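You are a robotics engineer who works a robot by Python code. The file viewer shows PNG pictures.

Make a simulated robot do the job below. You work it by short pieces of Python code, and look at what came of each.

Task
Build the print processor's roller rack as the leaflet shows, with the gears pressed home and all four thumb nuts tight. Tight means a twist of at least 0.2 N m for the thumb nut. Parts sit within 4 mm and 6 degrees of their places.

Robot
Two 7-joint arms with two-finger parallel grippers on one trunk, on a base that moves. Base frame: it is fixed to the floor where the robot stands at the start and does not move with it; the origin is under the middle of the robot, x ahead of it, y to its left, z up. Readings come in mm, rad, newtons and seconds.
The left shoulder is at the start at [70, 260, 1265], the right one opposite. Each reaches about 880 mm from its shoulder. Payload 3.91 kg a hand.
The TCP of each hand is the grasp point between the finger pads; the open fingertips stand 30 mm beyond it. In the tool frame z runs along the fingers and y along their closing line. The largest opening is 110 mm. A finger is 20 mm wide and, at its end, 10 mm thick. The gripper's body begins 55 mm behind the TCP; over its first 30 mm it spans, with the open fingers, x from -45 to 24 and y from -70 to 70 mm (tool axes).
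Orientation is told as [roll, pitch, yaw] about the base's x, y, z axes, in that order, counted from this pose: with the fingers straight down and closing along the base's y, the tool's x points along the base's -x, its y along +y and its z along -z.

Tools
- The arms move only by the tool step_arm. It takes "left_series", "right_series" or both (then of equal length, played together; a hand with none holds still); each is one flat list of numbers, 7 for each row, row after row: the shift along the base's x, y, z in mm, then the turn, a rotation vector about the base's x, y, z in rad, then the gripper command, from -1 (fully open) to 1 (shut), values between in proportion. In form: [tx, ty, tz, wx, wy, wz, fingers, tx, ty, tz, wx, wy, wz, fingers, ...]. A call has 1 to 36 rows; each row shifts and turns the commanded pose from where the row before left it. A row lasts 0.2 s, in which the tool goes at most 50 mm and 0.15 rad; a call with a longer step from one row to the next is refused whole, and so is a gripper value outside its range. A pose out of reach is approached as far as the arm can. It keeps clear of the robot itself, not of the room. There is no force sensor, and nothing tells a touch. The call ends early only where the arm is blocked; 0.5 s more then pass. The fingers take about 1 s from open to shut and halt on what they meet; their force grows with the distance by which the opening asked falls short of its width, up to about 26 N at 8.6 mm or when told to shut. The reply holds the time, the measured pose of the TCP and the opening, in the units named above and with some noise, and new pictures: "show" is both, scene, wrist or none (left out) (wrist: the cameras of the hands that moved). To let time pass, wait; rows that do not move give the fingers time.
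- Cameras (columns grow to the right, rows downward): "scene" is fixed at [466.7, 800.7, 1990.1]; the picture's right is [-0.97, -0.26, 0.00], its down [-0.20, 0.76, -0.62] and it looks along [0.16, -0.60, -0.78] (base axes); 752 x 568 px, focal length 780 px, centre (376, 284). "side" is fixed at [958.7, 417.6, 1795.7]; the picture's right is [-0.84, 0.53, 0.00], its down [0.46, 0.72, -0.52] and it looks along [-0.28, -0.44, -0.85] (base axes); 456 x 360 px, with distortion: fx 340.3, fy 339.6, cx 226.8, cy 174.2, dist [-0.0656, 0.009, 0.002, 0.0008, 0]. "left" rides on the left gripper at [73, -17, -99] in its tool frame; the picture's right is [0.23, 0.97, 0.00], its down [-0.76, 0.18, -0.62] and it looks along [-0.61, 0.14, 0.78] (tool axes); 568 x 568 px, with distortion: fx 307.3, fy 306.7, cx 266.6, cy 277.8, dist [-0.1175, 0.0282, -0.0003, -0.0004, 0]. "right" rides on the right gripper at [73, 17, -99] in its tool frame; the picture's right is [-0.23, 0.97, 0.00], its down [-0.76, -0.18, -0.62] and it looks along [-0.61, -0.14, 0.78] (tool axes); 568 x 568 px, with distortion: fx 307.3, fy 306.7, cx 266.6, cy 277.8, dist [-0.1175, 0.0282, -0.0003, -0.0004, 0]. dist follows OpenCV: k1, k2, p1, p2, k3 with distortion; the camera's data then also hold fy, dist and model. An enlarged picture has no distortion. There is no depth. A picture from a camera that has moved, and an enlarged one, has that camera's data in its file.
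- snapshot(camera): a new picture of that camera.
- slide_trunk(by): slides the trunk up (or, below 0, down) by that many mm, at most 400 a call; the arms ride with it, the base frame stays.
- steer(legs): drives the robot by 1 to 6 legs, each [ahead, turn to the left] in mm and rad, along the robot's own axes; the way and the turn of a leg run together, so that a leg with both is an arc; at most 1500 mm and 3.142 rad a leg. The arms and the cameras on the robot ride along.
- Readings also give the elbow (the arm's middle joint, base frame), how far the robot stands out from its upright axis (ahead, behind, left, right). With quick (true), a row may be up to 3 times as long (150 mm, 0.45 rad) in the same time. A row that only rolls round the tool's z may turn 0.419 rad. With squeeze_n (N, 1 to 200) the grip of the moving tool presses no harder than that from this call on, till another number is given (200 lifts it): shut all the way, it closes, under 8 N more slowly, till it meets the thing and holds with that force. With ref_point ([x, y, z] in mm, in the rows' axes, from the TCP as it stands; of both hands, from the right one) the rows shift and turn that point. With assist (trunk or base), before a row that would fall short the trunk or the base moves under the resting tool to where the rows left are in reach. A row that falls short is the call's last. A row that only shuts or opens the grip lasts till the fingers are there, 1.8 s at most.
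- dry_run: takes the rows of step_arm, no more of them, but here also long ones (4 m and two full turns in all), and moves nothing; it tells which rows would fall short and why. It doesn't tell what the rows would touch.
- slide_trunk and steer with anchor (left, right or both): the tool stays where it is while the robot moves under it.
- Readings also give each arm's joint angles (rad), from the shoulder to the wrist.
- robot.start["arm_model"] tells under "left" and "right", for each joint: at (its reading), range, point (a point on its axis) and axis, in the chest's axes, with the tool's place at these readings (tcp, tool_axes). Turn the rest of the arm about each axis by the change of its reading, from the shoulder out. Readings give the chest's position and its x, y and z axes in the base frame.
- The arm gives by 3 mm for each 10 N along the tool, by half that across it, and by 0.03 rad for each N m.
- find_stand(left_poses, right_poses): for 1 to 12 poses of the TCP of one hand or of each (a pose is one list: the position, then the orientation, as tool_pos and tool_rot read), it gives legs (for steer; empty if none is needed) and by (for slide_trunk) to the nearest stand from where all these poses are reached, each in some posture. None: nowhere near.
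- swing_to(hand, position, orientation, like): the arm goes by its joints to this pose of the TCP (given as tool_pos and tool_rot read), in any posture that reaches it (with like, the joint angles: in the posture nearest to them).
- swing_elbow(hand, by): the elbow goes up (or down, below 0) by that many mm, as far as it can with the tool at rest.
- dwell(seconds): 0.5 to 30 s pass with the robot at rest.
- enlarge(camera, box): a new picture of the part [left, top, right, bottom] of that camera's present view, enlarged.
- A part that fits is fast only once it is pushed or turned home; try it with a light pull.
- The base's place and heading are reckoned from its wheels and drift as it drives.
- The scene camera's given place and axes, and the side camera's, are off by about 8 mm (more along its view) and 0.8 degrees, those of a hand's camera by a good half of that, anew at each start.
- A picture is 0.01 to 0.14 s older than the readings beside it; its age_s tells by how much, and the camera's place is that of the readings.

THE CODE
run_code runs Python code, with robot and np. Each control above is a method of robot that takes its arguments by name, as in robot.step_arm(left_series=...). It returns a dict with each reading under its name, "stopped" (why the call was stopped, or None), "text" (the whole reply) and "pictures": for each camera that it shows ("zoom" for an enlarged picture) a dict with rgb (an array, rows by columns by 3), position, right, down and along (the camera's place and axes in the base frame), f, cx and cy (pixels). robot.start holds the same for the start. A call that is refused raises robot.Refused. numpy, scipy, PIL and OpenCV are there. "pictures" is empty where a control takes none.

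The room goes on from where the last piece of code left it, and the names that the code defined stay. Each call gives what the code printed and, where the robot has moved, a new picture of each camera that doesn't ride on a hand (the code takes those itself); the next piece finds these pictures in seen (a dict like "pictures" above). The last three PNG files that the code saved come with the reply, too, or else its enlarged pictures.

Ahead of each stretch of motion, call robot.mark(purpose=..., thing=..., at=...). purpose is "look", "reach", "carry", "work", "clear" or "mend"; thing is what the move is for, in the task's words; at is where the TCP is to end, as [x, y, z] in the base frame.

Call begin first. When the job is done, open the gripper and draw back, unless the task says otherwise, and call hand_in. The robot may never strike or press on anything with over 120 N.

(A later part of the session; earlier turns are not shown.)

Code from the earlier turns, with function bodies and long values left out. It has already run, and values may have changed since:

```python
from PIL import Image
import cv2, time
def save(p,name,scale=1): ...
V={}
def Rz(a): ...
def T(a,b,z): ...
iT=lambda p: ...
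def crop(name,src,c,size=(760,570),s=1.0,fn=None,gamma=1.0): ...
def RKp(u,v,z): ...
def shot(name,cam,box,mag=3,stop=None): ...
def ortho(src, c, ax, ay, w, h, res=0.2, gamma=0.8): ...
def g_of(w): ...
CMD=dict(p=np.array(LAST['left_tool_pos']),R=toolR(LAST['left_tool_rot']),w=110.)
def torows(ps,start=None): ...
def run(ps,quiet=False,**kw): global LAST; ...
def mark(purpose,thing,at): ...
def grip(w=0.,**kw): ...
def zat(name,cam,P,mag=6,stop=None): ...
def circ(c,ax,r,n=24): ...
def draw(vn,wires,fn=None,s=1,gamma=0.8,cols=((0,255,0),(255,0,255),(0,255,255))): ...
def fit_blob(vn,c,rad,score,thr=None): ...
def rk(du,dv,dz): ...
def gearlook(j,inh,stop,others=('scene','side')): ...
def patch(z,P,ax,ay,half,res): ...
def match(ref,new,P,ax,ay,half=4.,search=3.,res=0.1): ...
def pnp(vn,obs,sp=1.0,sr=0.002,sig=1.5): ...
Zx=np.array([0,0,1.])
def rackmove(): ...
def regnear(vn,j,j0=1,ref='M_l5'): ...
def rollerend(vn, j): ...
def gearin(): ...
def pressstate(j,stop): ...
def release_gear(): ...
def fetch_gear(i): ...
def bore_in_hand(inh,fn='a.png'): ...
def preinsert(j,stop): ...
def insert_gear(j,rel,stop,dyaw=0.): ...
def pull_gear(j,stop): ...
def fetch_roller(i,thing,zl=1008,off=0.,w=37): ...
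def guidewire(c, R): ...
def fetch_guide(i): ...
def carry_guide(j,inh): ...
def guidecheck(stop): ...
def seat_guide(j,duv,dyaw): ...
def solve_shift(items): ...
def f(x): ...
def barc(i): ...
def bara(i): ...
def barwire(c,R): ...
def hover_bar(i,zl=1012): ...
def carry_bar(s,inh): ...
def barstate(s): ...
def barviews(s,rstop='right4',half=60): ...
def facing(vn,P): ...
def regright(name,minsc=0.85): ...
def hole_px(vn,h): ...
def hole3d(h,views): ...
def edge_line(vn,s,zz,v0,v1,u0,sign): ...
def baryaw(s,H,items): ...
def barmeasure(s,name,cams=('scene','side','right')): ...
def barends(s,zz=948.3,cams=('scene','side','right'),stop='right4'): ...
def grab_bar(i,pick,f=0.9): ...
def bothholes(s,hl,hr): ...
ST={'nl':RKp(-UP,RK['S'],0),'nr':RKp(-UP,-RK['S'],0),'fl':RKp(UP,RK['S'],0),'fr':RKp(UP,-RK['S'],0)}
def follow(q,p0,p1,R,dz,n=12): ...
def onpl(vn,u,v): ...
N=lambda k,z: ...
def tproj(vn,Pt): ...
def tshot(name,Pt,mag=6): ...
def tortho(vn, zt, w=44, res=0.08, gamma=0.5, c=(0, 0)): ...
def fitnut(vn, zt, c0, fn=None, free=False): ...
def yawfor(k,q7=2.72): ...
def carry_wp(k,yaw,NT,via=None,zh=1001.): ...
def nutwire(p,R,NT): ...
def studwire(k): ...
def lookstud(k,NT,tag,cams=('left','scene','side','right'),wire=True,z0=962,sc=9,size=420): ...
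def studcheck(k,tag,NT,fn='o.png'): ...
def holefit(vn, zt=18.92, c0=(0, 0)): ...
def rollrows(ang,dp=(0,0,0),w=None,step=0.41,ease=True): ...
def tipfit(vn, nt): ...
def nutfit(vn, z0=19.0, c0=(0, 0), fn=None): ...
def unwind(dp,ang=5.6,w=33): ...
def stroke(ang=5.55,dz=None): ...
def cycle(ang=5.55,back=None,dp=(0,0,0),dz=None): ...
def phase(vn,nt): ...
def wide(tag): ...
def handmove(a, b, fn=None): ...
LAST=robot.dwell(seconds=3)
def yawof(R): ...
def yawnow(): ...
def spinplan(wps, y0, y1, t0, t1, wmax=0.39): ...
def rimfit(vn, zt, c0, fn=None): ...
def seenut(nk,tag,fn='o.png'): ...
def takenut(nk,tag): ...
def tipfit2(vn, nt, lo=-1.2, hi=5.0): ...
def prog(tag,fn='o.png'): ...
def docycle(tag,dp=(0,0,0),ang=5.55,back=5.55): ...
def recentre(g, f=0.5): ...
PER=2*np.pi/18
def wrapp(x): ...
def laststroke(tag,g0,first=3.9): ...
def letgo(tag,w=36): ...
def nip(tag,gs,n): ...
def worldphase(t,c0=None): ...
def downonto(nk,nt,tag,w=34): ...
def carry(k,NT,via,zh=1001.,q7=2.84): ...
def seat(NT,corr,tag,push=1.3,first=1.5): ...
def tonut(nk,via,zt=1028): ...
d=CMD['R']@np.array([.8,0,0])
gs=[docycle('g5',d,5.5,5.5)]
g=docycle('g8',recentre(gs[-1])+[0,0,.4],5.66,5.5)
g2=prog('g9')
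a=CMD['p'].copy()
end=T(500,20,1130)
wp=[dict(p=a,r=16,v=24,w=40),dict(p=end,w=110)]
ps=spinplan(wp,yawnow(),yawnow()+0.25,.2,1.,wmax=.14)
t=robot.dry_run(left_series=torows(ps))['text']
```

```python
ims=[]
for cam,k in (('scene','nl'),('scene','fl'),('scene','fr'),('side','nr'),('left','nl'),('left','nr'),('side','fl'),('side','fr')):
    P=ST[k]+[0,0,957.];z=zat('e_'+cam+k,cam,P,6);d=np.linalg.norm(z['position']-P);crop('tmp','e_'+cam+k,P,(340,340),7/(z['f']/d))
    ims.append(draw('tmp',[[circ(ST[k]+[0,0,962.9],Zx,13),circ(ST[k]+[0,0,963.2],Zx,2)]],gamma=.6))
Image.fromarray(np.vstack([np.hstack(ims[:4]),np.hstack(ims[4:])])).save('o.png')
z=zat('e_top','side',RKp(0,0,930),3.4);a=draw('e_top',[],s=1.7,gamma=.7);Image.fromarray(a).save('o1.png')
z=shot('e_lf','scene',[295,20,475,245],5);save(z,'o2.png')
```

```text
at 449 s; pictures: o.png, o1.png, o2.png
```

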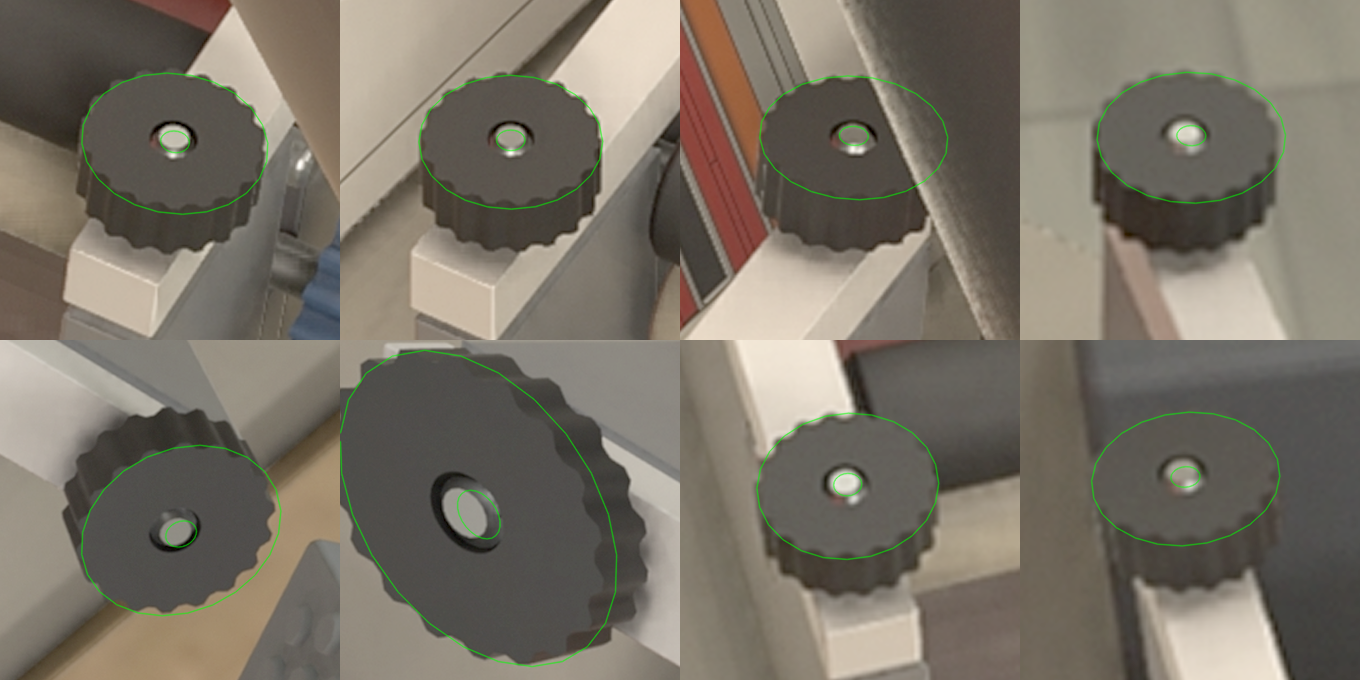

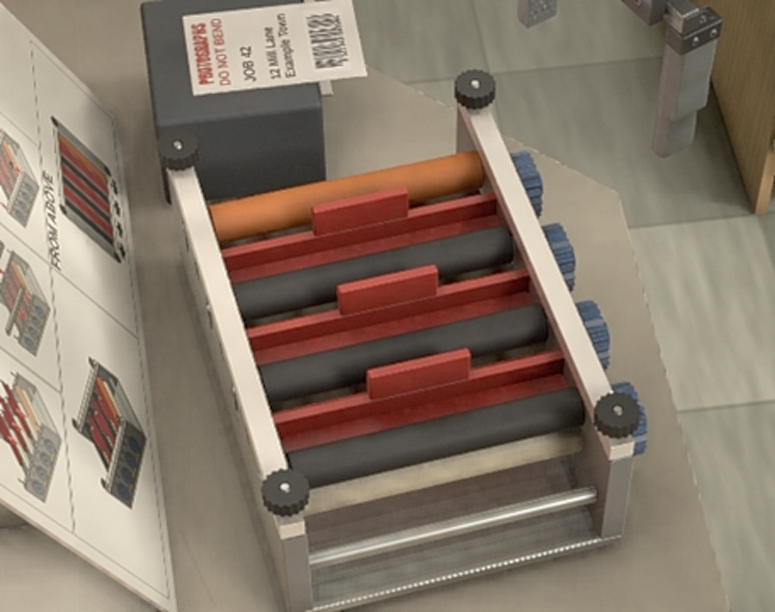

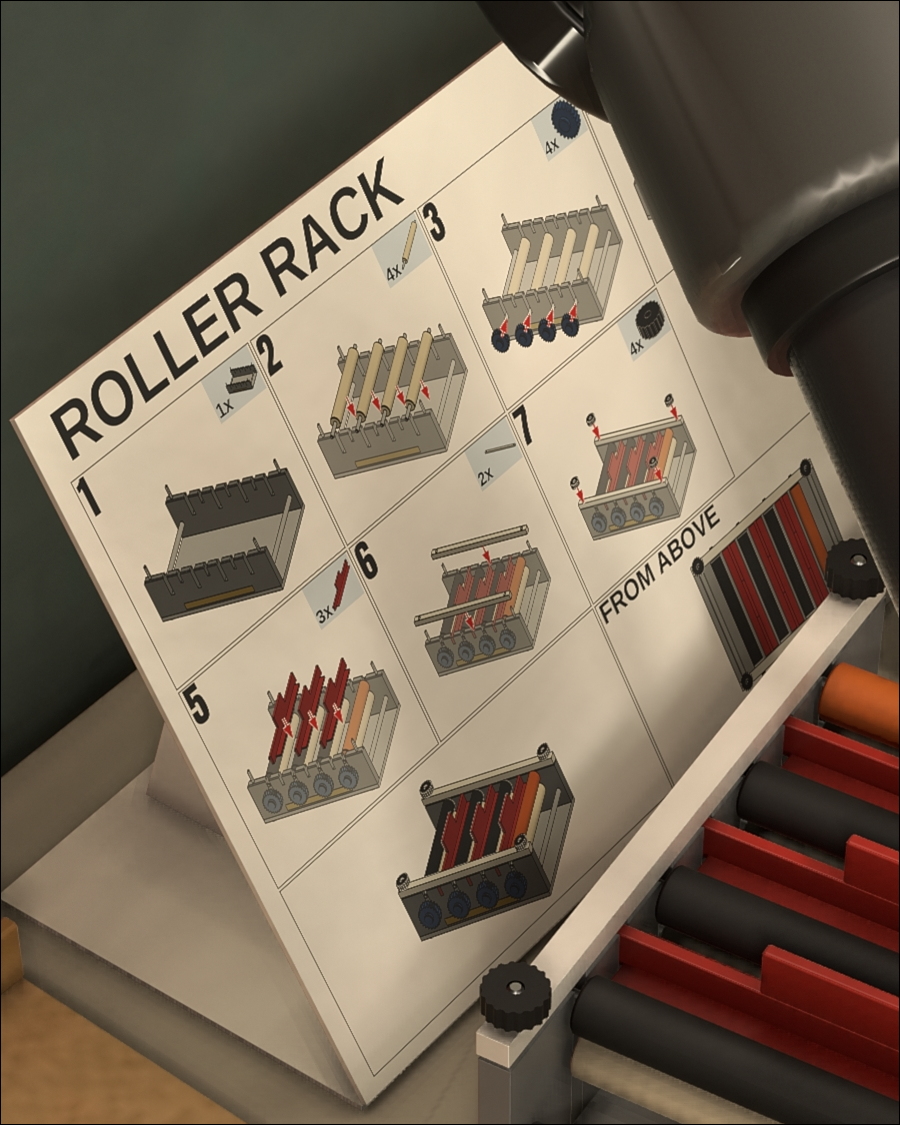

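```python
def wph(vn,k):
    # ridge angle in the world from the far half of the top face's outline
    z=V[vn];c=ST[k]+[0,0,962.9];res=.05;v=c-z['position'];v[2]=0;y=np.arctan2(v[1],v[0]);ax=Rz(y)@np.array([0,-1.,0]);ay=Rz(y)@np.array([-1.,0,0])
    # same picture layout as tortho: camera side up, seen from above
    im=ortho(vn,c,-ax,-ay,36,36,res,.5);n=im.shape[0];g=cv2.GaussianBlur(im.astype(np.float32).mean(2),(0,0),2);a=np.radians(np.arange(20,160,.5));best=(-1e9,)
    for cx in np.arange(-2,2.01,.15):
        for cy in np.arange(-2,2.01,.15):
            s=lambda r_,aa:cv2.remap(g,(n/2+(cx+r_*np.cos(aa))/res)[None].astype(np.float32),(n/2+(cy+r_*np.sin(aa))/res)[None].astype(np.float32),cv2.INTER_LINEAR)[0]
            i_,m_,o_=s(11.7,a),s(12.55,a),s(13.4,a);w=np.clip(np.abs(o_-i_)/25,0,1);f=np.clip((m_-i_)/np.where(np.abs(o_-i_)<4,4,o_-i_),0,1);f=(f-.5)*w
            cc=-(f*np.exp(1j*18*(a-np.pi/2))).mean()
            if abs(cc)>best[0]: best=(abs(cc),np.angle(cc)/18,cx,cy)
    return round(float((best[1]-y)%PER),3),np.round(best,2),im
ims=[]
for vn,k,ref in(('e_leftnl','nl',.342),('e_scenenl','nl',.342),('e_leftnr','nr',.047),('e_sidenr','nr',.047),('e_scenefl','fl',.161),('e_sidefr','fr',.084)):
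    a,b,im=wph(vn,k);print(vn,'now',a,'at release',ref,'change',round(float(wrapp(a-ref)),3),b)
```

```text
e_leftnl now 0.339 at release 0.342 change -0.003 [ 0.27  0.09 -0.5  -0.8 ]
e_scenenl now 0.006 at release 0.342 change 0.013 [ 0.26 -0.12  0.4   0.85]
e_leftnr now 0.044 at release 0.047 change -0.003 [ 0.31 -0.1  -0.35  1.3 ]
e_sidenr now 0.031 at release 0.047 change -0.016 [ 0.13 -0.04  0.7   0.1 ]
e_scenefl now 0.159 at release 0.161 change -0.002 [ 0.25 -0.13 -0.05  0.55]
e_sidefr now 0.113 at release 0.084 change 0.029 [ 0.03 -0.11  0.7   1.6 ]
at 449 s; pictures: none, as the robot has not moved
```

Request:
hand_in()

```text
Handed in.
```

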